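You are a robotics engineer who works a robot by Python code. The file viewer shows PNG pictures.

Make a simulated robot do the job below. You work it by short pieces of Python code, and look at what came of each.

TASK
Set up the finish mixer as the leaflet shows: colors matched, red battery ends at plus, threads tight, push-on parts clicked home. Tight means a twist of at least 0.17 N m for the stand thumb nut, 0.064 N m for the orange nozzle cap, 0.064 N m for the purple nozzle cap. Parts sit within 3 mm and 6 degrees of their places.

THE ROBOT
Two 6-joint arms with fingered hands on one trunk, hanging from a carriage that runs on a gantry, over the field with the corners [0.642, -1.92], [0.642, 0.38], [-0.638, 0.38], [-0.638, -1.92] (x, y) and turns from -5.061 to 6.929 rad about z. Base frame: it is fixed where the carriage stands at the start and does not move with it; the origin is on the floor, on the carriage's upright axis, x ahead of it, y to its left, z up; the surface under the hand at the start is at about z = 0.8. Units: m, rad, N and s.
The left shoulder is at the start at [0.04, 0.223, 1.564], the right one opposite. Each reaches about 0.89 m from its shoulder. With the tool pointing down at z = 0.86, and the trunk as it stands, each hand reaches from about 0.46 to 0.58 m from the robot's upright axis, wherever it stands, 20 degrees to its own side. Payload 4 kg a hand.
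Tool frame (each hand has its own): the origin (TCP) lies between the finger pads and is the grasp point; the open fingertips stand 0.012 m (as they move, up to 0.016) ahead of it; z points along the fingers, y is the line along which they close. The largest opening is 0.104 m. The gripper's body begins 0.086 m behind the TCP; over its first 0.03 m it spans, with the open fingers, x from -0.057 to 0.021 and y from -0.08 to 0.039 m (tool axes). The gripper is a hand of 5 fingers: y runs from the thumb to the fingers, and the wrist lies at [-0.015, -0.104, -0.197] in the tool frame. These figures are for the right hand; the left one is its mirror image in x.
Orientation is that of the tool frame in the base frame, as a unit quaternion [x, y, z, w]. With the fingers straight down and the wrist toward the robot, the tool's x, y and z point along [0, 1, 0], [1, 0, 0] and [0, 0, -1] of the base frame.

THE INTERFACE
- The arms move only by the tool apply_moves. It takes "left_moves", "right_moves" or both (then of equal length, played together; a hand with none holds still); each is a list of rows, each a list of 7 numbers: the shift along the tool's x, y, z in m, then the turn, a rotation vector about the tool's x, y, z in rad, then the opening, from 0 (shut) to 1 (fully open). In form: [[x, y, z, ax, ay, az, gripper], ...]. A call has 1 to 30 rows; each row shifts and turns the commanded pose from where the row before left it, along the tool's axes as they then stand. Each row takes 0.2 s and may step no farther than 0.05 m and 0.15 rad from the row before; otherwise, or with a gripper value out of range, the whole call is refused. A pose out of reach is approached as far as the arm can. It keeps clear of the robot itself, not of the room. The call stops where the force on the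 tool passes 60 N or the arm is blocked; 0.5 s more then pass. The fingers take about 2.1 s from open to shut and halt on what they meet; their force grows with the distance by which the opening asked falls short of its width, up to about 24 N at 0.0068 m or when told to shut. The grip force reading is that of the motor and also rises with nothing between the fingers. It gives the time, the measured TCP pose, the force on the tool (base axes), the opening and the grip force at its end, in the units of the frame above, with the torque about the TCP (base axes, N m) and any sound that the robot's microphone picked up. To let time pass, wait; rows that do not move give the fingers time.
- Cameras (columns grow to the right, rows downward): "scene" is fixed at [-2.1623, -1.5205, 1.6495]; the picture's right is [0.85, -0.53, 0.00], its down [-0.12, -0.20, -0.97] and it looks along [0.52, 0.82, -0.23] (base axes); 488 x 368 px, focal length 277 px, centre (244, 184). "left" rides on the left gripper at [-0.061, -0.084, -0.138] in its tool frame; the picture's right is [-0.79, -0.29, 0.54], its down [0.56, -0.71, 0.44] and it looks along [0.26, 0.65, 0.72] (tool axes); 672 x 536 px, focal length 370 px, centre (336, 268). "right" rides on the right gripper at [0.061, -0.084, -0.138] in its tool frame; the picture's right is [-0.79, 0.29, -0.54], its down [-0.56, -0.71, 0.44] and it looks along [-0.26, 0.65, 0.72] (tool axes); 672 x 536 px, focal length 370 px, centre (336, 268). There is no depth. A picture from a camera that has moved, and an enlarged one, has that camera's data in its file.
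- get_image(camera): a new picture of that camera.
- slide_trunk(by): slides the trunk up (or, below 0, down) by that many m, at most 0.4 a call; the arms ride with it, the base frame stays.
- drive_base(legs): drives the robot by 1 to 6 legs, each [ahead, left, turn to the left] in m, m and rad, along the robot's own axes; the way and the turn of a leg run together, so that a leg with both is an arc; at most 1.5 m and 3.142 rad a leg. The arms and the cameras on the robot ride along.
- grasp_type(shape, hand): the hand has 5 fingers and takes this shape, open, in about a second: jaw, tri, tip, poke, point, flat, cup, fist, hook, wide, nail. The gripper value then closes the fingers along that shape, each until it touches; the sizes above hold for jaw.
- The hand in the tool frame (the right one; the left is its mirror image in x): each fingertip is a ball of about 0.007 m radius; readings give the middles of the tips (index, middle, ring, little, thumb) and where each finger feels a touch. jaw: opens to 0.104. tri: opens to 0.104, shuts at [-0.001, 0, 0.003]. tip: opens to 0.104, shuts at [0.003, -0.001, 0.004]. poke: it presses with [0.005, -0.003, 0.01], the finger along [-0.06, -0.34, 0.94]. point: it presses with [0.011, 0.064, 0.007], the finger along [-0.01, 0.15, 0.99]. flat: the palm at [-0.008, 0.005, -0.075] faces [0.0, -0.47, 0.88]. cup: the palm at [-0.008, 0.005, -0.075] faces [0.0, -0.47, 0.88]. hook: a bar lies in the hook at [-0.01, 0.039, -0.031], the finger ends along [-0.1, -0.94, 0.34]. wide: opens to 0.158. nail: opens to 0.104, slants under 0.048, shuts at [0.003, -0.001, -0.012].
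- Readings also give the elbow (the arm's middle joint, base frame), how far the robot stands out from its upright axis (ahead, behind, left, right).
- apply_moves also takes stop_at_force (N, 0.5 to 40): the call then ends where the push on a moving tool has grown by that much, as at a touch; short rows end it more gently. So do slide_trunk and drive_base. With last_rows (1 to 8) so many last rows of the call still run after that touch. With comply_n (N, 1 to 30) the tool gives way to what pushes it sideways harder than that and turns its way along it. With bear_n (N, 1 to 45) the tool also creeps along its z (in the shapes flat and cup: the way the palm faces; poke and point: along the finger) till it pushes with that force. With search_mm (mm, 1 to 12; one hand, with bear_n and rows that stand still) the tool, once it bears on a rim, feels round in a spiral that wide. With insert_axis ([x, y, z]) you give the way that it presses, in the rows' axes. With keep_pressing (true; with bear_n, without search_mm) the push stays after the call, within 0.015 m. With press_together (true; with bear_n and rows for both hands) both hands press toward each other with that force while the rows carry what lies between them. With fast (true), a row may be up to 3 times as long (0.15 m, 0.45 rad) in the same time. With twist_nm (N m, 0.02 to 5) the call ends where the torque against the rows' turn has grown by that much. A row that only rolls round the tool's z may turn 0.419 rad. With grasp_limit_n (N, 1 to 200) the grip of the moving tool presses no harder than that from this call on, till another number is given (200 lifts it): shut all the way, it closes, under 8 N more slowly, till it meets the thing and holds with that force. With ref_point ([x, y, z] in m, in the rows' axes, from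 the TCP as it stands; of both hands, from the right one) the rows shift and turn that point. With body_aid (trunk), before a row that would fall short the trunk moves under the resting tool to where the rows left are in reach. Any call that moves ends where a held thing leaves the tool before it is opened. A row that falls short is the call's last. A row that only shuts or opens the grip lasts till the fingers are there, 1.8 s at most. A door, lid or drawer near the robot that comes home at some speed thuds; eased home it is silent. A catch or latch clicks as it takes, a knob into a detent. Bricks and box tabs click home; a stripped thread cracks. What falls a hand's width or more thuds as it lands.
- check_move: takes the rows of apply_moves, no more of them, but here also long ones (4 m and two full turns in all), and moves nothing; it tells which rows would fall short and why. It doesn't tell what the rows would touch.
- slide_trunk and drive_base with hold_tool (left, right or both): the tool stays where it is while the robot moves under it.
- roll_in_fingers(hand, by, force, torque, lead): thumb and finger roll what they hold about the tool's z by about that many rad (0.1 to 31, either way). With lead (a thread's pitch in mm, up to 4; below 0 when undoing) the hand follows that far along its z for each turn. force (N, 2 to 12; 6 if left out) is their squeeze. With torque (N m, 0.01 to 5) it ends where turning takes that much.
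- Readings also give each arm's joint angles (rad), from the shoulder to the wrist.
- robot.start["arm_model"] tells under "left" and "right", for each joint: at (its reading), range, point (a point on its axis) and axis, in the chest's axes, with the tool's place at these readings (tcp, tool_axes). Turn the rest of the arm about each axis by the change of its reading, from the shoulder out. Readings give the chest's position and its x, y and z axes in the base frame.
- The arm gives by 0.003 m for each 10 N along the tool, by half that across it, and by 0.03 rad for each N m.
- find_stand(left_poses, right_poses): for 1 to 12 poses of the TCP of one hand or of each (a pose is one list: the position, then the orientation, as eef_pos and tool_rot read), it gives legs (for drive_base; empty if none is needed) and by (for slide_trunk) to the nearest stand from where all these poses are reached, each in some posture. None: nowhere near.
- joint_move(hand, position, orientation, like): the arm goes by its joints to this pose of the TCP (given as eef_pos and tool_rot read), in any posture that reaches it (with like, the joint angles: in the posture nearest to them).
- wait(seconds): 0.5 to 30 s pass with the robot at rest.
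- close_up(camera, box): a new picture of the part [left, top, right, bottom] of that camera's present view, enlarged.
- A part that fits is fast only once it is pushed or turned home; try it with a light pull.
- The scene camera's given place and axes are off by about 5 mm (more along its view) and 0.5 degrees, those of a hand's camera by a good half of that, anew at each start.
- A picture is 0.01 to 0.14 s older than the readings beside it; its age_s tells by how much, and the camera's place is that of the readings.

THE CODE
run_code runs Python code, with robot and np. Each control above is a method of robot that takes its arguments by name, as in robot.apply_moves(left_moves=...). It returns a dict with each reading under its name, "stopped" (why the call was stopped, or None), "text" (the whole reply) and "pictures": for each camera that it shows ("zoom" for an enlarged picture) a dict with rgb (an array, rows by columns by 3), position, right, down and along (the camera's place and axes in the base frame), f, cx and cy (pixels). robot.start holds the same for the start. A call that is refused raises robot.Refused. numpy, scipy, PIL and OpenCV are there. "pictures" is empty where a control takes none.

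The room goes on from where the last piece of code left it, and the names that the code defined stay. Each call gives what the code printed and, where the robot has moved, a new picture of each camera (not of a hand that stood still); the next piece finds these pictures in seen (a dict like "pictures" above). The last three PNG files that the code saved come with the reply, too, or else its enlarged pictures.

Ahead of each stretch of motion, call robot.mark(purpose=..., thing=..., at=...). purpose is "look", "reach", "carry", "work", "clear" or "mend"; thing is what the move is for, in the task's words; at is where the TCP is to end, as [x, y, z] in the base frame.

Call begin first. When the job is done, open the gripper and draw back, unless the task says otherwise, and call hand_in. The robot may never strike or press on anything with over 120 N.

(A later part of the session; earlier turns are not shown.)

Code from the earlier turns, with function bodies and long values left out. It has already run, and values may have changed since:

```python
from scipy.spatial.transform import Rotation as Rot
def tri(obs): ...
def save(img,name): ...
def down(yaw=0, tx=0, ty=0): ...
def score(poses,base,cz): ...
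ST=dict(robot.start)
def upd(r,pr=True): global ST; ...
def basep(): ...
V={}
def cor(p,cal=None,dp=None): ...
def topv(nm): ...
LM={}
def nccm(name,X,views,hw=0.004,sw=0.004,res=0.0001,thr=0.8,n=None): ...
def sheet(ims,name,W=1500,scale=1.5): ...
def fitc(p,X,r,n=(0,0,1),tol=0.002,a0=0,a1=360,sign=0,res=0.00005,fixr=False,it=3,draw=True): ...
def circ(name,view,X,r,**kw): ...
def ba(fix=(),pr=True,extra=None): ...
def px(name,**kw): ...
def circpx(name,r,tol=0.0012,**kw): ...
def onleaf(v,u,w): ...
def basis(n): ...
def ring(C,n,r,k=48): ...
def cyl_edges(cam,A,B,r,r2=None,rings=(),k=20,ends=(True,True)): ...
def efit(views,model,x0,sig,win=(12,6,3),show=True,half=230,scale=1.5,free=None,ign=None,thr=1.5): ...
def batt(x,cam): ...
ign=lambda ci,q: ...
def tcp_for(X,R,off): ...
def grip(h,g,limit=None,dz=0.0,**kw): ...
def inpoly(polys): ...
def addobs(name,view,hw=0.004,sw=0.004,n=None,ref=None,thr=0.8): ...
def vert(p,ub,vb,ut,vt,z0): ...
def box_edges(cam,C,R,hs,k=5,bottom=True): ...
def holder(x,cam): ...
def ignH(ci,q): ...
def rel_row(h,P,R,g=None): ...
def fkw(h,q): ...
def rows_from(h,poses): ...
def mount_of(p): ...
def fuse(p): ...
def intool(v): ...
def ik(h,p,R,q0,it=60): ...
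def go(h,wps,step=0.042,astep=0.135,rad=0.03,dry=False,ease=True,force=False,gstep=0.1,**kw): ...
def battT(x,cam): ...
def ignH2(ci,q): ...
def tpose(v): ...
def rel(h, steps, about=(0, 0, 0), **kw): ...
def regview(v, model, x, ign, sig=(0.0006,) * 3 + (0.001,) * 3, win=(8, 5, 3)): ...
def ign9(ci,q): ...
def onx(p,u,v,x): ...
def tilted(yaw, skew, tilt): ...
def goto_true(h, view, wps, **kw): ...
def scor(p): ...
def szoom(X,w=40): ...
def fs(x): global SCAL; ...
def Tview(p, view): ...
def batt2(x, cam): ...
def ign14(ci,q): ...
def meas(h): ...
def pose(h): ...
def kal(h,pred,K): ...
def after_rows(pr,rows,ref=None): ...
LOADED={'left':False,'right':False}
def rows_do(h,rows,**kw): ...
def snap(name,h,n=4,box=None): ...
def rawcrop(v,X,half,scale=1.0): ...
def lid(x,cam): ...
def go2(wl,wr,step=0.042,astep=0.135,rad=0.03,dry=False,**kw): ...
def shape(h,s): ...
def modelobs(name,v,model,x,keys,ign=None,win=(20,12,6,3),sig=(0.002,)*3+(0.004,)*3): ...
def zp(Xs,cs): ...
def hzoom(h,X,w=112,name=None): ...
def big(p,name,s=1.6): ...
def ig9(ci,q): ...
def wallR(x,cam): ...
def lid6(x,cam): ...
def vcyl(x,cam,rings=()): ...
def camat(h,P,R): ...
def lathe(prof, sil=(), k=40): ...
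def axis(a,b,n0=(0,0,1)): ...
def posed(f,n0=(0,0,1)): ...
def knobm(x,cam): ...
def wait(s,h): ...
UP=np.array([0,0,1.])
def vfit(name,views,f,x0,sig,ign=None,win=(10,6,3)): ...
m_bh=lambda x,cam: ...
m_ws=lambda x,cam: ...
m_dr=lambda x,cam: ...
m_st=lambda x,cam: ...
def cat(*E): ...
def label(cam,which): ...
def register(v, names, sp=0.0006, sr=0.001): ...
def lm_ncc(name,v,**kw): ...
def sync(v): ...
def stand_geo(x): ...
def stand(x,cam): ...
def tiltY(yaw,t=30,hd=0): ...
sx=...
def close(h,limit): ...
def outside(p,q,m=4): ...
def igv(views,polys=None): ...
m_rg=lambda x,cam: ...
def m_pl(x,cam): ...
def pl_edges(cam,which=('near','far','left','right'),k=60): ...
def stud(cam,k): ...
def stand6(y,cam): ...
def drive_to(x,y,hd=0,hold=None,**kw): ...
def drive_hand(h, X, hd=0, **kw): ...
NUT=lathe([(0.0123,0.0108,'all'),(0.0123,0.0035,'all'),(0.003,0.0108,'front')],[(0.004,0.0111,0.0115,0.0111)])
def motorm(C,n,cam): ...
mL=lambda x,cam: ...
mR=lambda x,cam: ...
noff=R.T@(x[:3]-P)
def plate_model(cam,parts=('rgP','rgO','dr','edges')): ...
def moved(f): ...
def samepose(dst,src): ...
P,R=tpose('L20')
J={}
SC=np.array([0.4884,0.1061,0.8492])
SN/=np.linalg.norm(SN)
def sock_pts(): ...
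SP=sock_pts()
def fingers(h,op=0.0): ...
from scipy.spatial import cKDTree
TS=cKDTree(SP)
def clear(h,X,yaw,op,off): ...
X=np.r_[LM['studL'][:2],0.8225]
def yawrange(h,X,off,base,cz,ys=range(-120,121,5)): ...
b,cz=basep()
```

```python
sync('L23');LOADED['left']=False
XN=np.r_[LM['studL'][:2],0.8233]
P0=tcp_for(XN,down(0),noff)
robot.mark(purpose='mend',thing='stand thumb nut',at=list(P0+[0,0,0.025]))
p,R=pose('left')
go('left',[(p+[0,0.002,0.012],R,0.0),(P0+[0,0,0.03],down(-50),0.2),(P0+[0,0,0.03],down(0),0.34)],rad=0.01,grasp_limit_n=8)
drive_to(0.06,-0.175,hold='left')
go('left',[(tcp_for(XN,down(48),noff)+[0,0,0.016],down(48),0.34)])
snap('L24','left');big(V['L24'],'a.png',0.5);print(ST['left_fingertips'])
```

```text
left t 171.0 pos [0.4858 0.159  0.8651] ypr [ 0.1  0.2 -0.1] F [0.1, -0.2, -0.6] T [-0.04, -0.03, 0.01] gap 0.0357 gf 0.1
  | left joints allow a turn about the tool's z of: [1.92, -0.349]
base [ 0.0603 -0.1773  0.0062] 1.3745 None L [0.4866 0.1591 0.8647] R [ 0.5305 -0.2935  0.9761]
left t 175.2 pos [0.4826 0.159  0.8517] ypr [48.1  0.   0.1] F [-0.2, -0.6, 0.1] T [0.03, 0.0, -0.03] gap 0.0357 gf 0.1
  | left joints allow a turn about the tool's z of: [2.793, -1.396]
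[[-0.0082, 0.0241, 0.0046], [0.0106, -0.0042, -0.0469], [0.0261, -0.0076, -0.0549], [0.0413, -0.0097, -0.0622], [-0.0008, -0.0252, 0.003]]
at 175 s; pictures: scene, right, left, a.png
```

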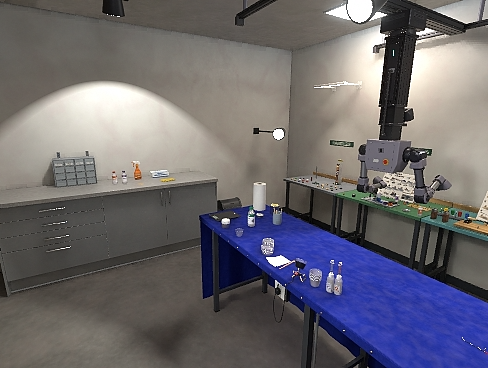

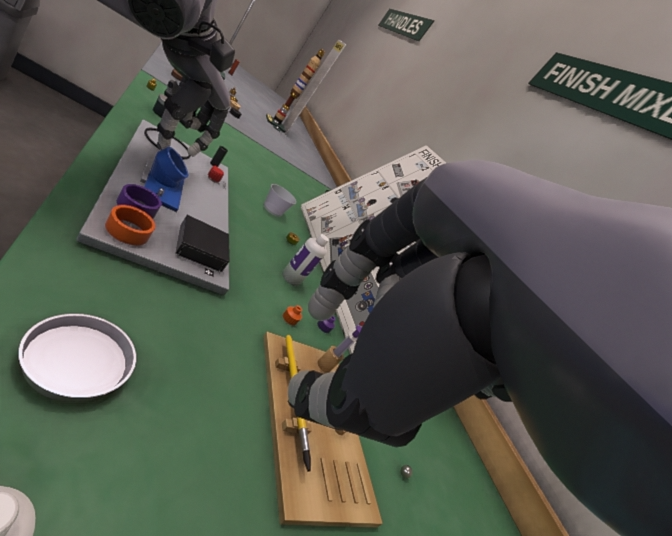

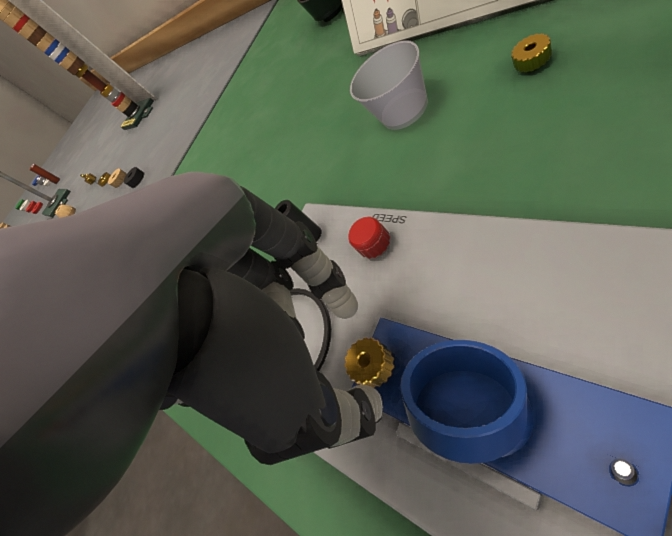

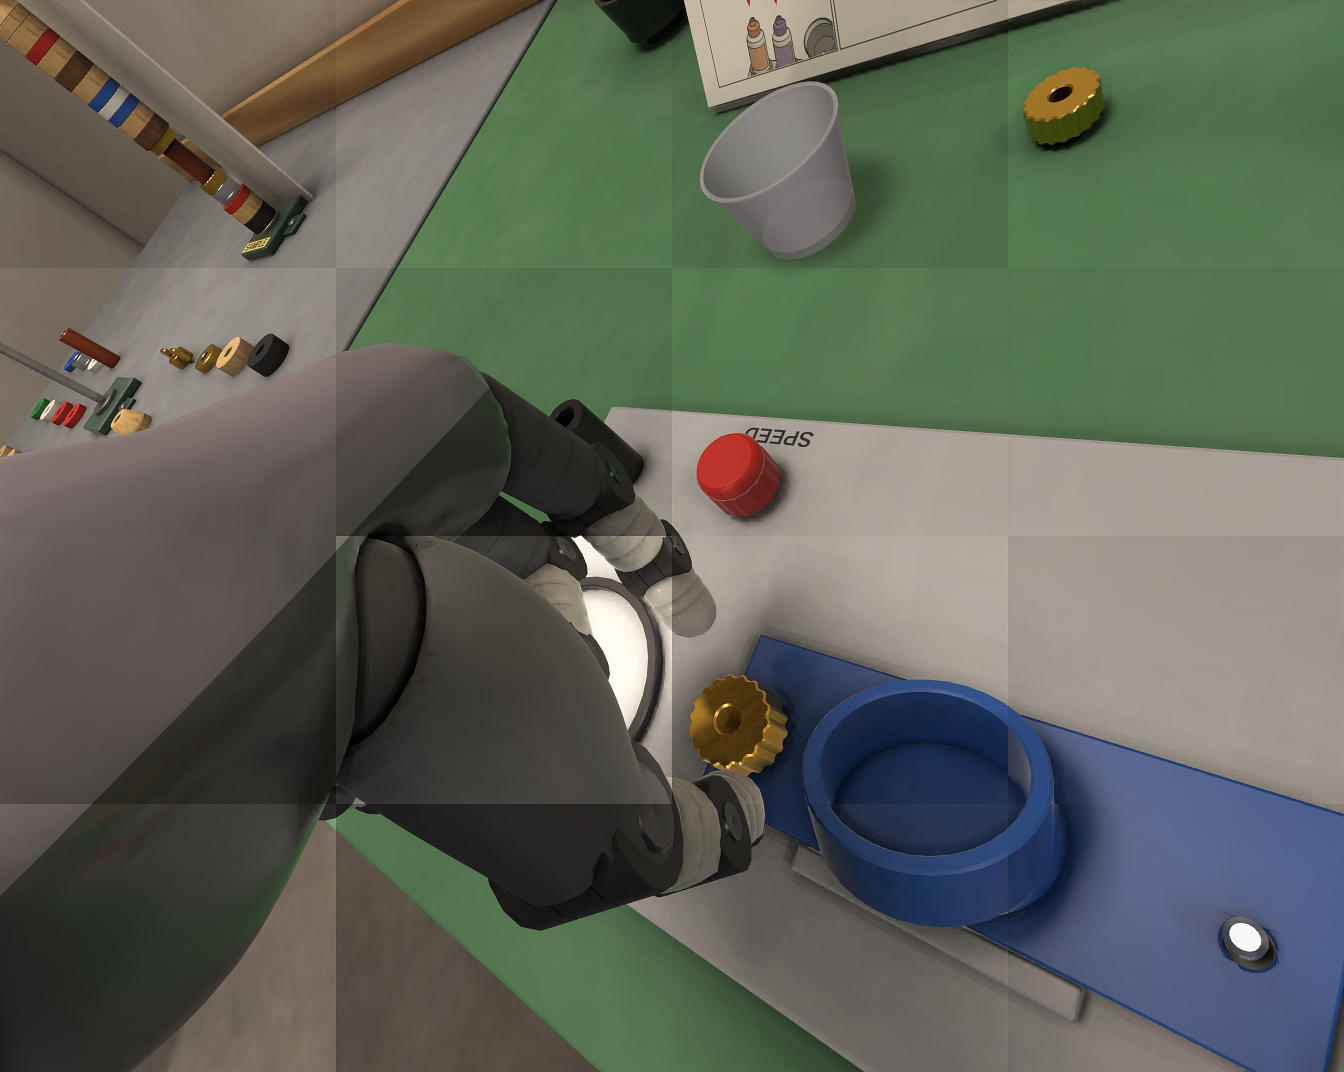

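```python
HL2=np.array([(0,440),(380,335),(480,365),(560,395),(640,480),(720,600),(715,640),(610,650),(640,740),(700,775),(770,780),(770,850),(740,885),(530,935),(320,825),(130,1072),(0,1072)])/0.5
im=regview('L24',lambda x,cam:plate_model(cam,('dr','edges','studR')),None,igv(['L24'],{'L24':[HL2]}))
x,im1=efit(['L24'],posed(NUT),[*LM['studL'][:2],0.823,0,0],[0.0002,0.0002,0.003,0.02,0.02],win=(10,6,3),ign=igv(['L24'],{'L24':[HL2]}));print(x)
sheet(im+im1,'a.png',scale=1.2)
```

```text
L24 dp [ 0.0946  0.4182 -0.0371  1.8094  0.8754 -1.156 ]
[ 0.4836  0.1565  0.8236 -0.0049  0.042 ]
at 175 s; pictures: a.png
```

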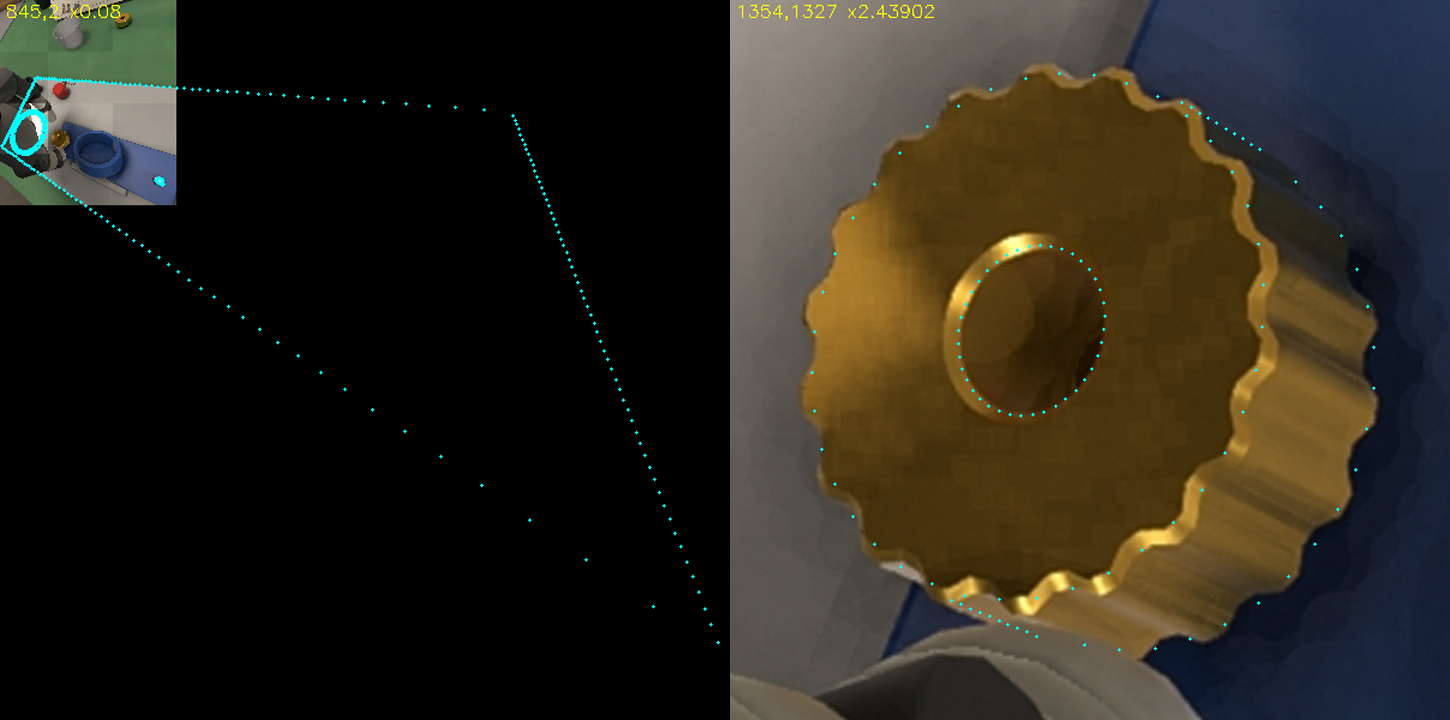

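```python
sync('L24')
AX={'left':np.array([-0.0032,-0.0025,0.0]),'right':np.array([0.0032,-0.002,0.0])}
def onaxis(h,XY,z,yaw): 
    R=down(yaw);return tcp_for([XY[0],XY[1],z],R,AX[h]),R
def yaw_of(h): 
    R=pose(h)[1];return np.degrees(np.arctan2(R[1,1],R[0,1]))
def turn_rows(ang,n,g,dz=0.0,ease=True):
    w=np.ones(n)
    if ease and n>=3: w[0]=0.7;w[-1]=0.6
    w/=w.sum();return [[0,0,float(dz*a),0,0,float(np.radians(ang)*a),g] for a in w]
def stroke(h,ang,limit,tw,dz=0.0,n=6):
    y0=yaw_of(h)
    r=rows_do(h,[[0,0,0,0,0,0,0.0]]+turn_rows(ang,n,0.0,dz),grasp_limit_n=limit,twist_nm=tw,ref_point=list(map(float,AX[h])))
    tp=ST[h+'_fingertips'];print('  turned %.1f'%(y0-yaw_of(h)),tp[0],tp[4]);return r
robot.mark(purpose='reach',thing='stand thumb nut',at=list(onaxis('left',LM['studL'],0.8348,48)[0]))
go('left',[(*onaxis('left',LM['studL'],0.8348,48),0.32)],step=0.008,stop_at_force=3)
robot.mark(purpose='work',thing='stand thumb nut',at=list(onaxis('left',LM['studL'],0.834,-30)[0]))
r=stroke('left',78,8,0.09,dz=0.0008)
hzoom('left',LM['studL'],112,'L25');save(V['L25']['rgb'],'a.png')
```

```text
left t 176.5 pos [0.4823 0.16   0.8349] ypr [48.  -0.  -0.1] F [0.4, -0.2, 0.8] T [0.03, 0.03, 0.0] gap 0.0347 gf 0.1
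  | left joints allow a turn about the tool's z of: [2.967, -1.571]
left t 179.4 pos [0.4862 0.1573 0.834 ] ypr [-30.   -0.2   0.1] F [-0.1, 1.0, -0.5] T [0.0, -0.01, 0.01] gap 0.0172 gf 3.4
  | left_touch: [[-0.006, 0.008, 0.0036], -, -, -, [-0.0009, -0.0134, 0.003]]
  | left joints allow a turn about the tool's z of: [1.571, -2.967]
  turned 78.1 [-0.0068, 0.0132, 0.0034] [0.0002, -0.0181, 0.0028]
at 179 s; pictures: scene, left, a.png
```

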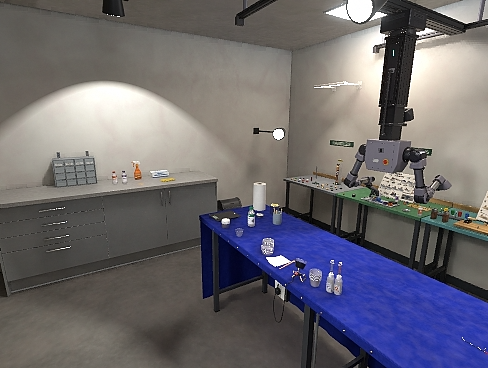

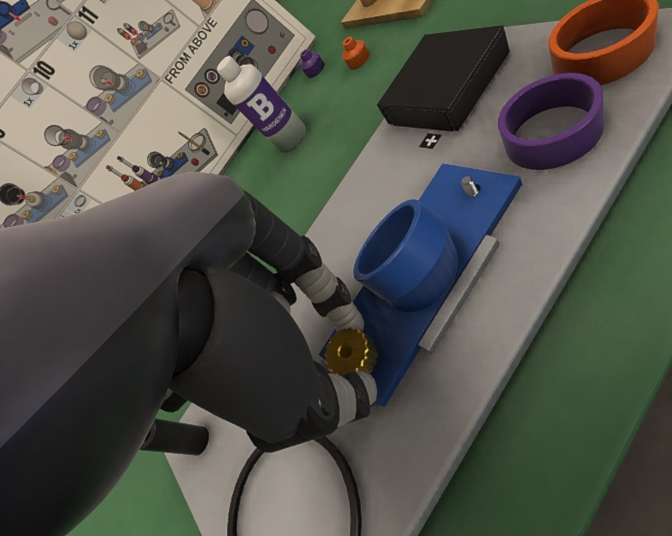

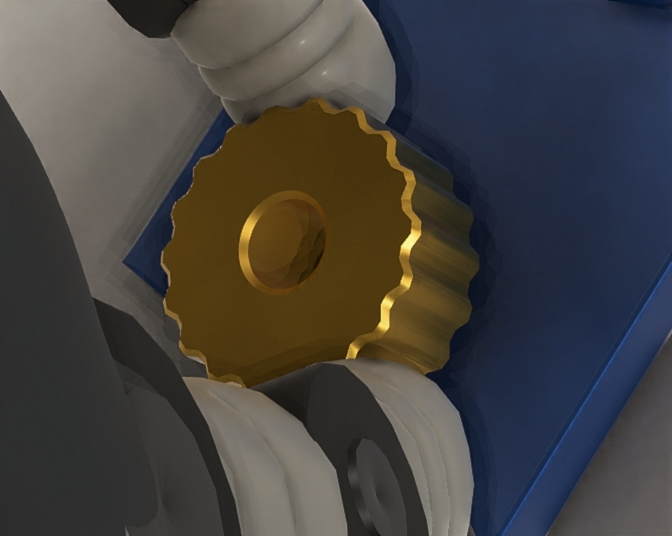

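```python
HLg=np.array([(0,440),(380,335),(480,365),(600,470),(720,620),(725,660),(690,655),(645,690),(650,745),(700,740),(750,745),(760,820),(720,850),(530,905),(320,825),(130,1072),(0,1072)])/0.5
def nutz(h,name,XY,poly,parts,z0=0.822):
    snap(name,h);regview(name,lambda x,cam:plate_model(cam,parts),None,igv([name],{name:[poly]}))
    x,im=efit([name],posed(NUT),[*XY[:2],z0,0,0],[0.0001,0.0001,0.003,0.02,0.02],win=(10,6,3),ign=igv([name],{name:[poly]}));print('nut',x);return x,im
x,im=nutz('left','L25',LM['studL'],HLg,('rgP','rgO','dr','edges','studR','L'));sheet(im,'a.png',scale=1)
print(ST['left_grip_force'])
```

```text
L25 dp [-0.4137 -0.5741  0.9101  1.876  -0.9172  1.3381]
nut [ 0.4834  0.1561  0.8231  0.0283 -0.0198]
3.4
at 179 s; pictures: a.png
```

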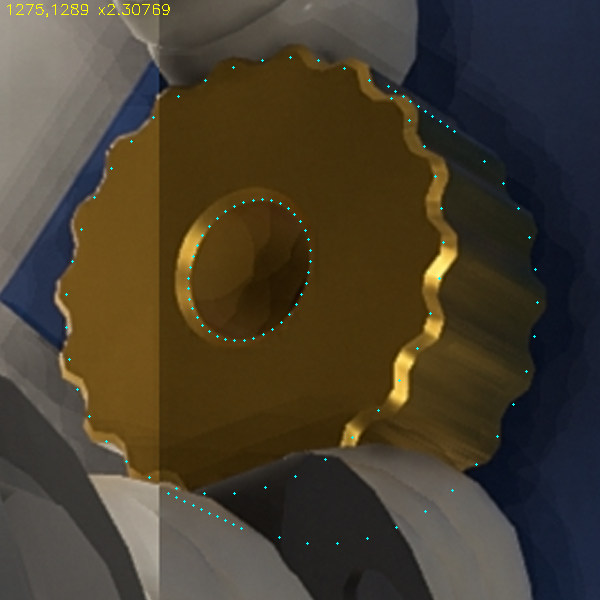

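```python
def backstroke(h,XY,z,yaw,g=0.31):
    rows_do(h,[[0,0,0,0,0,0,g]])
    assert ST[h+'_finger_gap']>g*0.1-0.006,ST[h+'_finger_gap']
    p,R=pose(h);ang=yaw_of(h)-yaw;X=p+R@AX[h];d=np.r_[XY[:2],z]-X
    n=max(2,int(np.ceil(abs(ang)/19)));w=np.ones(n);w[0]=0.8;w[-1]=0.7;w/=w.sum();rows=[];Q=R.copy()
    tilt=Rot.from_matrix(R.T@down(yaw_of(h))).as_rotvec()
    for i,a in enumerate(w):
        rv=np.array([0,0,np.radians(ang)*a]);rows.append([*map(float,Q.T@d*a),*map(float,rv),g]);Q=Q@Rot.from_rotvec(rv).as_matrix()
    return rows_do(h,rows,ref_point=list(map(float,AX[h])))
sync('L25')
try:
    robot.check_move(left_moves=[[0.001,0,0.0003,0,0,-0.33,0.31]])
    print('ok')
except Exception as e: print(e)
print(robot.apply_moves.__doc__)
```

```text
ok
None
at 179 s; pictures: scene
```

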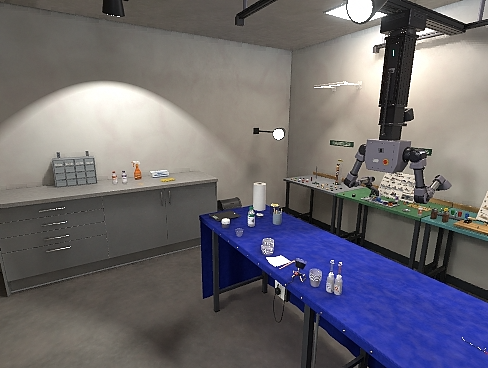

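```python
robot.mark(purpose='work',thing='stand thumb nut',at=list(onaxis('left',LM['studL'],0.8335,-30)[0]))
tot=120
for i in range(3):
    backstroke('left',LM['studL'],0.8342-0.0002*i,48)
    y0=yaw_of('left');r=stroke('left',78,8,0.09,dz=0.0004);tot+=y0-yaw_of('left')
    if r['stopped']: break
print('total',tot)
x,im=nutz('left','L26',LM['studL'],HLg,('rgP','rgO','dr','edges','studR','L'));sheet(im,'a.png',scale=1)
```

```text
left t 181.0 pos [0.4859 0.1564 0.8346] ypr [-30.   -0.3   0.1] F [-0.8, -0.5, -0.2] T [0.0, 0.0, -0.03] gap 0.0337 gf 0.0
  | left_mean force: [-0.34, 0.11, 0.14]
  | right_mean force: [-0.05, -0.11, -0.2]
  | left joints allow a turn about the tool's z of: [1.571, -2.967]
left t 182.5 pos [0.4829 0.1603 0.8338] ypr [47.9  0.  -0.4] F [0.2, 0.0, -0.7] T [-0.01, -0.01, 0.0] gap 0.0335 gf 0.1
  | left joints allow a turn about the tool's z of: [2.967, -1.571]
left t 185.2 pos [0.4875 0.1549 0.8329] ypr [-29.9  -0.5  -0.3] F [-1.6, -3.4, 1.2] T [-0.03, 0.03, 0.06] gap 0.0159 gf 8.1
  | left_touch: [[-0.0053, 0.0069, 0.0043], -, -, -, [0.0006, -0.0149, 0.0033]]
  | left joints allow a turn about the tool's z of: [1.571, -2.967]
  turned 77.8 [-0.0059, 0.0108, 0.0041] [-0.0002, -0.0198, 0.0031]
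left t 187.3 pos [0.4884 0.156  0.8322] ypr [-30.1  -0.5  -0.2] F [-0.2, 0.3, 0.0] T [-0.01, 0.0, 0.03] gap 0.0324 gf 0.1
  | left_mean force: [-0.47, -0.66, 0.4]
  | right_mean force: [-0.26, -0.17, -0.28]
  | left joints allow a turn about the tool's z of: [1.571, -2.967]
left t 188.8 pos [0.4822 0.1608 0.8343] ypr [48.1 -0.  -0.3] F [1.3, -0.1, -1.0] T [0.0, -0.01, -0.02] gap 0.0324 gf 0.0
  | left joints allow a turn about the tool's z of: [2.967, -1.571]
left t 191.5 pos [0.4869 0.1584 0.8336] ypr [-29.8  -0.3  -0. ] F [1.2, -0.7, 0.7] T [-0.02, -0.01, 0.01] gap 0.0151 gf 8.1
  | left_touch: [[-0.0059, 0.0091, 0.0044], -, -, -, [-0.0016, -0.0121, 0.0037]]
  | left joints allow a turn about the tool's z of: [1.571, -2.967]
  turned 77.9 [-0.0065, 0.0134, 0.0041] [-0.0002, -0.0178, 0.0029]
left t 192.9 pos [0.4865 0.1588 0.834 ] ypr [-29.8  -0.3   0. ] F [-0.5, 0.2, -0.2] T [-0.02, -0.02, -0.01] gap 0.0319 gf 0.1
  | left_mean force: [0.48, -0.45, 0.14]
  | right_mean force: [0.04, 0.1, -0.1]
  | left joints allow a turn about the tool's z of: [1.571, -2.967]
left t 194.5 pos [0.4824 0.1605 0.8341] ypr [47.9 -0.1 -0.2] F [0.0, 0.1, 0.8] T [0.0, 0.02, -0.02] gap 0.0319 gf 0.1
  | left joints allow a turn about the tool's z of: [2.967, -1.571]
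left t 197.1 pos [0.4873 0.1578 0.8336] ypr [-30.1  -0.2   0. ] F [0.9, 0.6, 1.0] T [0.0, -0.01, 0.03] gap 0.0157 gf 7.5
  | left_touch: [[-0.0046, 0.0071, 0.0044], -, -, -, [-0.0019, -0.0138, 0.0031]]
  | left joints allow a turn about the tool's z of: [1.571, -2.967]
  turned 78.1 [-0.0058, 0.011, 0.004] [0.0, -0.0179, 0.0036]
total 353.76349204755604
L26 dp [ 0.6524 -0.0796  0.9305  2.4287 -1.1025  0.6087]
nut [ 0.4834  0.156   0.8227  0.0161 -0.0151]
at 197 s; pictures: scene, a.png
```

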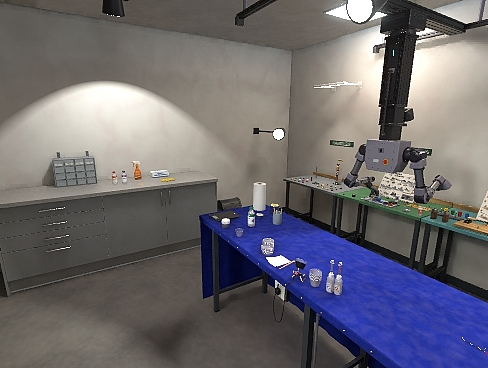

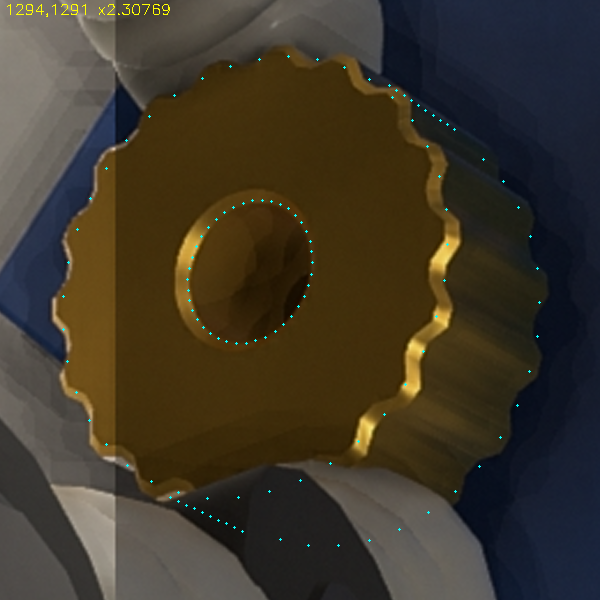

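```python
import io,contextlib
def quiet(f,*a,**k):
    with contextlib.redirect_stdout(io.StringIO()): return f(*a,**k)
def back(h,ang,g=0.30,d=(0,0,0)):
    R=pose(h)[1];n=max(2,int(np.ceil(abs(ang)/20)));w=np.ones(n);w[0]=0.8;w[-1]=0.7;w/=w.sum();rows=[[0,0,0,0,0,0,g]];Q=R.copy()
    for a in w:
        rv=np.array([0,0,-np.radians(ang)*a]);rows.append([*map(float,Q.T@np.asarray(d,float)*a),*map(float,rv),g]);Q=Q@Rot.from_rotvec(rv).as_matrix()
    return rows_do(h,rows,ref_point=list(map(float,AX[h])))
def run_down(h,XY,zmin,ytop,ang,n,limit=8,tw=0.09,dz=0.0002,g=0.30):
    tot=0
    for i in range(n):
        p,R=pose(h);X=p+R@AX[h];d=np.r_[np.asarray(XY[:2])-X[:2],0];d=d*0.5 if np.linalg.norm(d)>0.001 else d*0
        if X[2]<zmin: d[2]=(zmin-X[2])*0.5
        rb=quiet(back,h,ytop-yaw_of(h),g,d);fb=ST[h+'_ft_force'];gp=ST[h+'_finger_gap']
        if rb['stopped'] or np.linalg.norm(fb)>3: print('back stroke:',rb['stopped'],fb);return tot,rb
        y0=yaw_of(h);r=quiet(stroke,h,ang,limit,tw,dz);tot+=y0-yaw_of(h);p,R=pose(h)
        print(i,'t',ST['t'],'open',gp,'turned %.0f'%(y0-yaw_of(h)),'axis',(p+R@AX[h]).round(4),'F',ST[h+'_ft_force'],'T',ST[h+'_wrist_torque'],'gap',ST[h+'_finger_gap'],'gf',ST[h+'_grip_force'],r['stopped'] or '',[l for l in r['text'].split('\n') if 'heard' in l])
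        if r['stopped'] or np.linalg.norm(ST[h+'_ft_force'])>6: break
    return tot,r
sync('L26')
t,r=run_down('left',LM['studL'],0.8338,51,84,5,dz=0.0001);tot+=t;print(tot)
x,im=nutz('left','L27',LM['studL'],HLg,('rgP','rgO','dr','edges','studR','L'));sheet(im,'a.png',scale=1)
```

```text
0 t 202.7 open 0.0299 turned 84 axis [0.4838 0.1564 0.8331] F [-1.3, -0.6, 0.2] T [-0.01, -0.01, 0.03] gap 0.0145 gf 8.1  []
1 t 207.9 open 0.0309 turned 84 axis [0.4837 0.1565 0.8334] F [-0.5, -1.8, 0.4] T [-0.01, -0.02, 0.01] gap 0.0154 gf 7.9  []
2 t 213.2 open 0.0295 turned 84 axis [0.4841 0.1566 0.8338] F [-0.6, -1.6, -0.4] T [-0.02, -0.03, 0.04] gap 0.0145 gf 8.1  []
3 t 218.2 open 0.0324 turned 84 axis [0.4835 0.1564 0.8338] F [1.3, -0.3, 0.2] T [-0.02, -0.01, 0.0] gap 0.0137 gf 3.6  []
4 t 224.3 open 0.0309 turned 84 axis [0.4829 0.1556 0.8342] F [-1.2, -2.2, -0.9] T [-0.01, -0.02, 0.03] gap 0.0157 gf 7.7  []
774.0138651848008
L27 dp [ 0.7353  0.6642 -0.0952 -1.9171  0.1815 -2.5554]
nut [ 0.4835  0.1562  0.8216  0.0357 -0.0394]
at 224 s; pictures: scene, a.png
```

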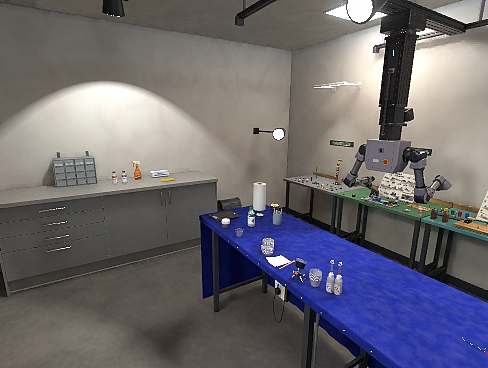

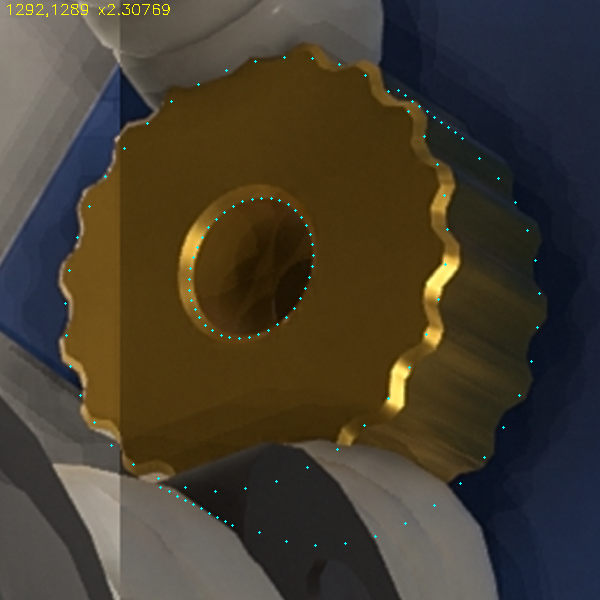

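```python
sync('L27')
def run_down(h,XY,zt,ytop,ang,n,limit=8,tw=0.09,dz=0.0002,g=0.30):
    tot=0
    for i in range(n):
        p,R=pose(h);X=p+R@AX[h];d=np.r_[np.asarray(XY[:2])-X[:2],0];d=d*0.5 if np.linalg.norm(d)>0.001 else d*0
        d[2]=np.clip((zt(i)-X[2])*0.6,-0.0008,0.0008)
        rb=quiet(back,h,ytop-yaw_of(h),g,d);fb=ST[h+'_ft_force'];gp=ST[h+'_finger_gap']
        if rb['stopped'] or np.linalg.norm(fb)>3: print('back stroke:',rb['stopped'],fb);return tot,rb
        y0=yaw_of(h);r=quiet(stroke,h,ang,limit,tw,dz);tot+=y0-yaw_of(h);p,R=pose(h)
        print(i,'t',ST['t'],'open',gp,'turned %.0f'%(y0-yaw_of(h)),'axis',(p+R@AX[h]).round(4),'F',ST[h+'_ft_force'],'T',ST[h+'_wrist_torque'],'gap',ST[h+'_finger_gap'],'gf',ST[h+'_grip_force'],r['stopped'] or '',[l for l in r['text'].split('\n') if 'heard' in l])
        if r['stopped'] or np.linalg.norm(ST[h+'_ft_force'])>6 or ST[h+'_finger_gap']<0.011 or abs(ST[h+'_wrist_torque'][2])>0.08: break
    return tot,r
t,r=run_down('left',LM['studL'],lambda i:0.8331,51,84,6,dz=0.0002);tot+=t;print(tot)
x,im=nutz('left','L28',LM['studL'],HLg,('rgP','rgO','dr','edges','studR','L'));sheet(im,'a.png',scale=1)
```

```text
0 t 230.4 open 0.0284 turned 84 axis [0.4833 0.1556 0.8337] F [-0.6, 0.5, 0.0] T [0.01, -0.05, -0.03] gap 0.0151 gf 8.2  []
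1 t 235.8 open 0.0296 turned 84 axis [0.4835 0.1558 0.8327] F [0.2, -0.9, -0.7] T [0.01, -0.04, 0.03] gap 0.0165 gf 7.9  []
2 t 241.3 open 0.0298 turned 84 axis [0.483  0.1559 0.8326] F [-2.0, -0.9, -0.7] T [-0.02, -0.03, 0.0] gap 0.014 gf 8.0  []
3 t 246.7 open 0.0312 turned 84 axis [0.4836 0.1558 0.8325] F [0.5, -0.2, 0.4] T [0.03, -0.02, 0.02] gap 0.014 gf 8.0  []
4 t 251.9 open 0.0323 turned 84 axis [0.4833 0.1564 0.8334] F [-0.1, -1.8, -0.3] T [-0.01, 0.0, 0.0] gap 0.0163 gf 8.1  []
5 t 257.3 open 0.031 turned 84 axis [0.4829 0.1563 0.833 ] F [1.1, -0.2, -0.2] T [0.02, 0.01, 0.03] gap 0.0176 gf 8.7  []
1277.8990011758167
L28 dp [ 0.0493 -0.2397  1.837   3.7547 -1.2551  1.1621]
nut [ 0.4834  0.1563  0.8201  0.0215 -0.0243]
at 257 s; pictures: scene, a.png
```

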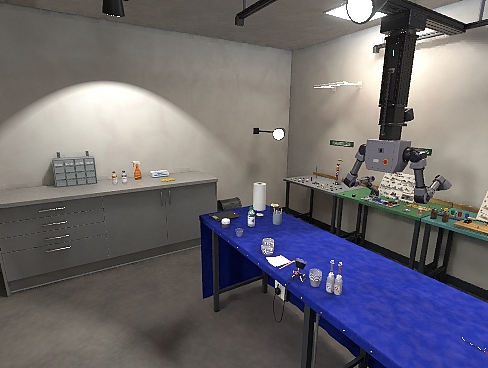

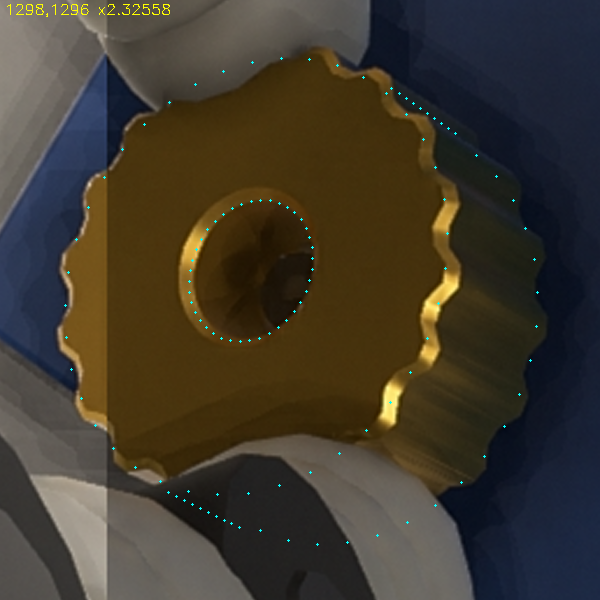

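```python
sync('L28')
t,r=run_down('left',LM['studL'],lambda i:0.8328,51,84,4,dz=0.0002);tot+=t;print(tot);print(r['text'])
```

```text
0 t 262.6 open 0.0315 turned 84 axis [0.483  0.1561 0.8335] F [-0.6, -1.3, -0.3] T [-0.03, 0.01, 0.01] gap 0.0171 gf 7.8  []
1 t 267.8 open 0.0307 turned 84 axis [0.4838 0.156  0.8327] F [0.6, -1.1, -0.2] T [-0.02, 0.03, 0.0] gap 0.0154 gf 8.2  []
2 t 273.2 open 0.0332 turned 84 axis [0.4838 0.1554 0.8317] F [2.2, -0.1, -0.8] T [-0.03, -0.06, 0.06] gap 0.0163 gf 8.0  []
3 t 279.4 open 0.0343 turned 84 axis [0.4857 0.1569 0.8332] F [2.1, 1.3, 0.3] T [0.02, -0.03, 0.06] gap 0.0199 gf 6.6  []
1613.43734400323
t: 279.4
left_eef_pos: [0.4889, 0.159, 0.8343]
left_tool_rot: [0.878, 0.479, 0.003, 0.003]
left_ft_force: [2.1, 1.3, 0.3]
left_wrist_torque: [0.02, -0.03, 0.06]
left_finger_gap: 0.0199
left_grip_force: 6.6
left_shape: tip
left_fingertips: [[-0.0061, 0.0114, 0.0039], [0.0096, -0.003, -0.0588], [0.0266, -0.004, -0.0652], [0.0426, -0.0071, -0.0699], [0.0021, -0.0194, 0.0019]]
left_touch: [[-0.0072, 0.0067, 0.004], -, -, -, [-0.0011, -0.0138, 0.002]]
left_joint angles: [-0.117, 0.398, 0.0, 1.778, 0.728, -1.077, -0.572]
left_elbow: [0.0883, 0.1806, 1.0572]
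right_eef_pos: [0.5297, -0.2934, 0.9747]
right_tool_rot: [0.167, 0.962, 0.213, 0.035]
right_ft_force: [0.0, -0.7, 0.3]
right_wrist_torque: [0.01, 0.01, 0.01]
right_finger_gap: 0.0247
right_grip_force: 0.0
right_shape: tip
right_fingertips: [[0.0063, 0.0191, 0.0043], [-0.0097, -0.0039, -0.047], [-0.0257, -0.0069, -0.0549], [-0.0422, -0.0099, -0.062], [0.0001, -0.0213, 0.0032]]
right_joint angles: [0.113, 0.134, 0.0, 1.939, 1.103, -1.48, -0.956]
right_elbow: [0.1693, -0.4462, 1.0401]
left joints allow a turn about the tool's z of: [1.571, -3.142]
trunk travel left (down, up): [-0.548, 0.252]
robot x, y, heading: [0.0617, -0.1737, 0.007]
stands out: [0.523, 0.094, 0.448, 0.341]
chest position: [0.061, -0.1769, 1.3742]
chest axes: [[1.0, 0.0062, 0.0003], [-0.0062, 1.0, 0.0001], [-0.0003, -0.0001, 1.0]]
at 279 s; pictures: scene
```

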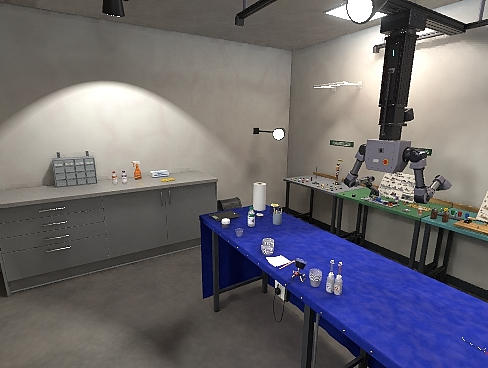

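```python
x,im=nutz('left','L29',LM['studL'],HLg,('rgP','rgO','dr','edges','studR','L'),0.8198);sheet(im,'a.png',scale=1)
P,R=tpose('L29');print(P,R.T@(x[:3]-P),P+R@AX['left'])
big(V['L29'],'b.png',0.5)
```

```text
L29 dp [ 0.0496 -0.1667  0.6726  0.9787  1.5047 -3.1424]
nut [ 0.4835  0.1562  0.8196  0.0394 -0.0338]
[0.4896 0.158  0.8339] [-0.0049 -0.0043  0.0143] [0.4858 0.1567 0.8338]
at 279 s; pictures: a.png, b.png
```

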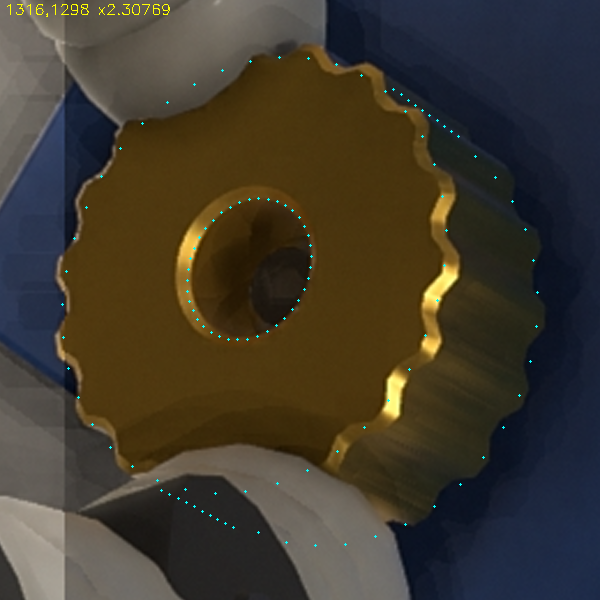

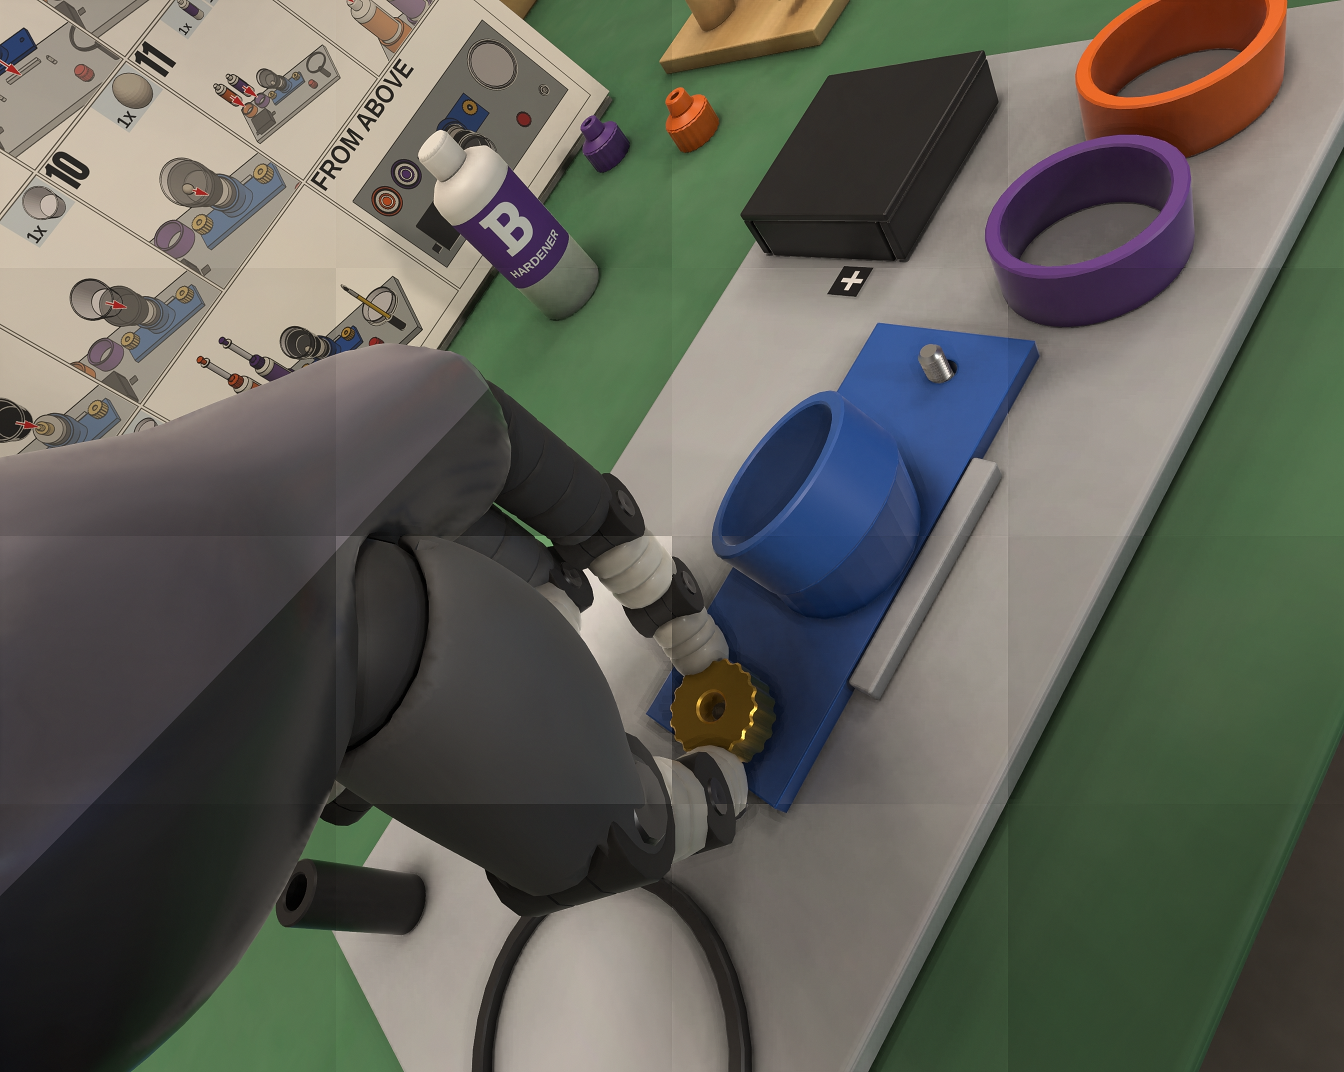

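```python
sync('L29');LOADED['left']=False
p,R=pose('left');d=np.r_[LM['studL'][:2],0.8325]-(p+R@AX['left'])
robot.mark(purpose='work',thing='stand thumb nut',at=list(onaxis('left',LM['studL'],0.8315,0)[0]))
back('left',40-yaw_of('left'),0.31,d)
rel('left',[([0,0,-0.0015],0)],step=0.0008,ease=False,stop_at_force=2)
r=close('left',200)
p,R=pose('left');print(p+R@AX['left'])
hzoom('left',LM['studL'],112,'L30');save(V['L30']['rgb'],'a.png')
```

```text
Traceback (most recent call last):
  File "code115", line 4, in <module>
    back('left',40-yaw_of('left'),0.31,d)
    ~~~~^^^^^^^^^^^^^^^^^^^^^^^^^^^^^^^^^
  File "code111", line 8, in back
    return rows_do(h,rows,ref_point=list(map(float,AX[h])))
  File "code46", line 24, in rows_do
    pr=pose(h);r=upd(robot.apply_moves(**{h+'_moves':rows},**kw),False);GRIP[h]=rows[-1][6]
                     ~~~~~~~~~~~~~~~~~^^^^^^^^^^^^^^^^^^^^^^^^^^
Refused: row 4 steps farther than a row can; nothing moved
at 279 s; pictures: scene
```

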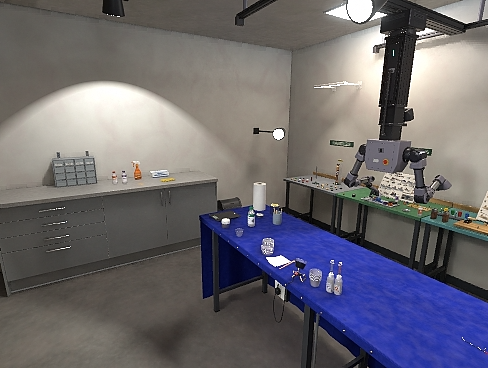

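```python
def back(h,ang,g=0.30,d=(0,0,0)):
    R=pose(h)[1];big_=np.linalg.norm(d)>0.0013;n=max(2,int(np.ceil(abs(ang)/(14 if big_ else 19))));w=np.ones(n);w[0]=0.8;w[-1]=0.7;w/=w.sum();rows=[[0,0,0,0,0,0,g]];Q=R.copy()
    for a in w:
        rv=np.array([0,0,-np.radians(ang)*a]);rows.append([*map(float,Q.T@np.asarray(d,float)*a),*map(float,rv),g]);Q=Q@Rot.from_rotvec(rv).as_matrix()
    return rows_do(h,rows,ref_point=list(map(float,AX[h])))
back('left',40-yaw_of('left'),0.31,d)
rel('left',[([0,0,-0.0015],0)],step=0.0008,ease=False,stop_at_force=2)
r=close('left',200)
p,R=pose('left');print(p+R@AX['left'])
hzoom('left',LM['studL'],112,'L30');save(V['L30']['rgb'],'a.png')
```

```text
left t 282.1 pos [0.4808 0.1607 0.8329] ypr [40.1 -0.1 -0.3] F [0.8, 0.0, 0.7] T [0.0, -0.01, 0.0] gap 0.0342 gf 0.0
  | left joints allow a turn about the tool's z of: [2.793, -1.745]
left t 282.7 pos [0.4808 0.1608 0.8313] ypr [39.9 -0.1 -0.2] F [0.1, -0.5, 0.3] T [0.04, -0.01, -0.06] gap 0.0342 gf 0.1
  | left_touch: [[-0.011, 0.0226, 0.0121], -, -, -, -]
  | left joints allow a turn about the tool's z of: [2.793, -1.745]
left t 284.6 pos [0.4808 0.1601 0.8311] ypr [39.9 -0.1 -0.2] F [1.6, -1.0, 0.6] T [0.0, -0.05, 0.08] gap 0.0145 gf 24.1
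  | left_mean force: [0.46, -0.19, 1.4]
  | left_touch: [[-0.0059, 0.0092, 0.0047], -, -, -, [0.0012, -0.011, 0.0015]]
  | right_mean force: [-0.13, -0.03, -0.01]
  | left joints allow a turn about the tool's z of: [2.793, -1.745]
  tips [-0.0071, 0.0133, 0.0047] [0.0096, -0.004, -0.0549] [0.0004, -0.0161, 0.0022]
[0.481  0.156  0.8311]
at 285 s; pictures: scene, left, a.png
```

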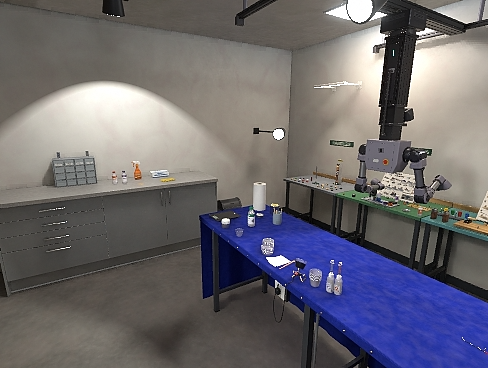

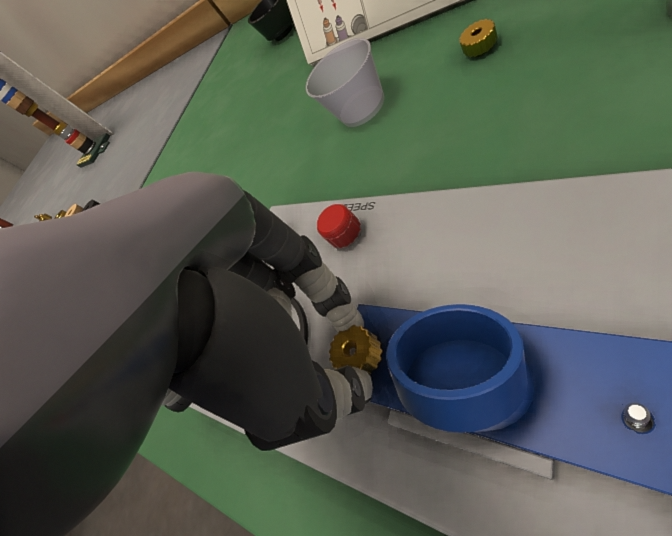

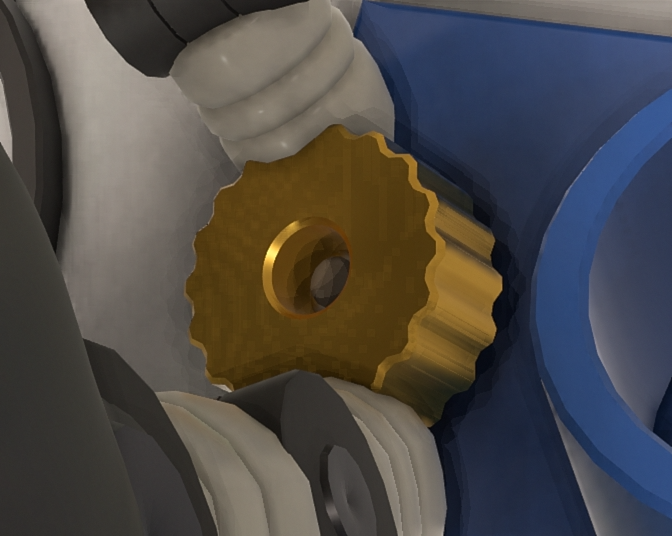

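```python
q=intool('L30')
pl={'L30':[np.array([(150,0),(400,0),(392,135),(335,120),(290,150),(240,165)]),np.array([(0,350),(220,395),(300,368),(390,390),(440,430),(440,536),(0,536)])]}
x,im=efit([q],lambda x,cam:NUT(np.asarray(x[:3]),-UP,cam),[-0.002,-0.001,0.0118],[0.003,0.003,0.0005],win=(14,8,4),ign=igv(['L30'],pl));print(x)
ref=[float(x[0]),float(x[1]),0.0]
def tq(h,n=6):
    # mean torque of several readings, no motion
    return np.mean([upd(robot.wait(seconds=0.5),False)[h+'_wrist_torque'] for i in range(n)],0)
y0=yaw_of('left')
r=rows_do('left',[[0,0,0,0,0,0.06,0.0]]*18,twist_nm=0.16,ref_point=ref)
print('turned',y0-yaw_of('left'),ST['left_fingertips'][0],ST['left_fingertips'][4])
hzoom('left',LM['studL'],112,'L31');sheet([V['L30']['rgb'],V['L31']['rgb']],'a.png',scale=1)
```

```text
[-0.0029 -0.0005  0.013 ]
left t 287.4 pos [0.4884 0.1641 0.8343] ypr [ 4.4 -0.7  0.3] F [7.9, 3.2, -0.4] T [0.02, -0.01, 0.07] gap 0.0029 gf 24.1
  STOPPED: stopped in row 12 (left hand): the held thing left the tool; the commanded pose is now the measured one
  | left_touch: [[-0.0045, 0.0014, -0.0006], -, -, -, -]
  | left joints allow a turn about the tool's z of: [2.269, -2.443]
  | stopped in row 12 (left hand): the held thing left the tool; the commanded pose is now the measured one
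turned 35.529071552405085 [-0.006, -0.0005, 0.0007] [0.0027, 0.0092, -0.0038]
at 287 s; pictures: scene, left, a.png
```

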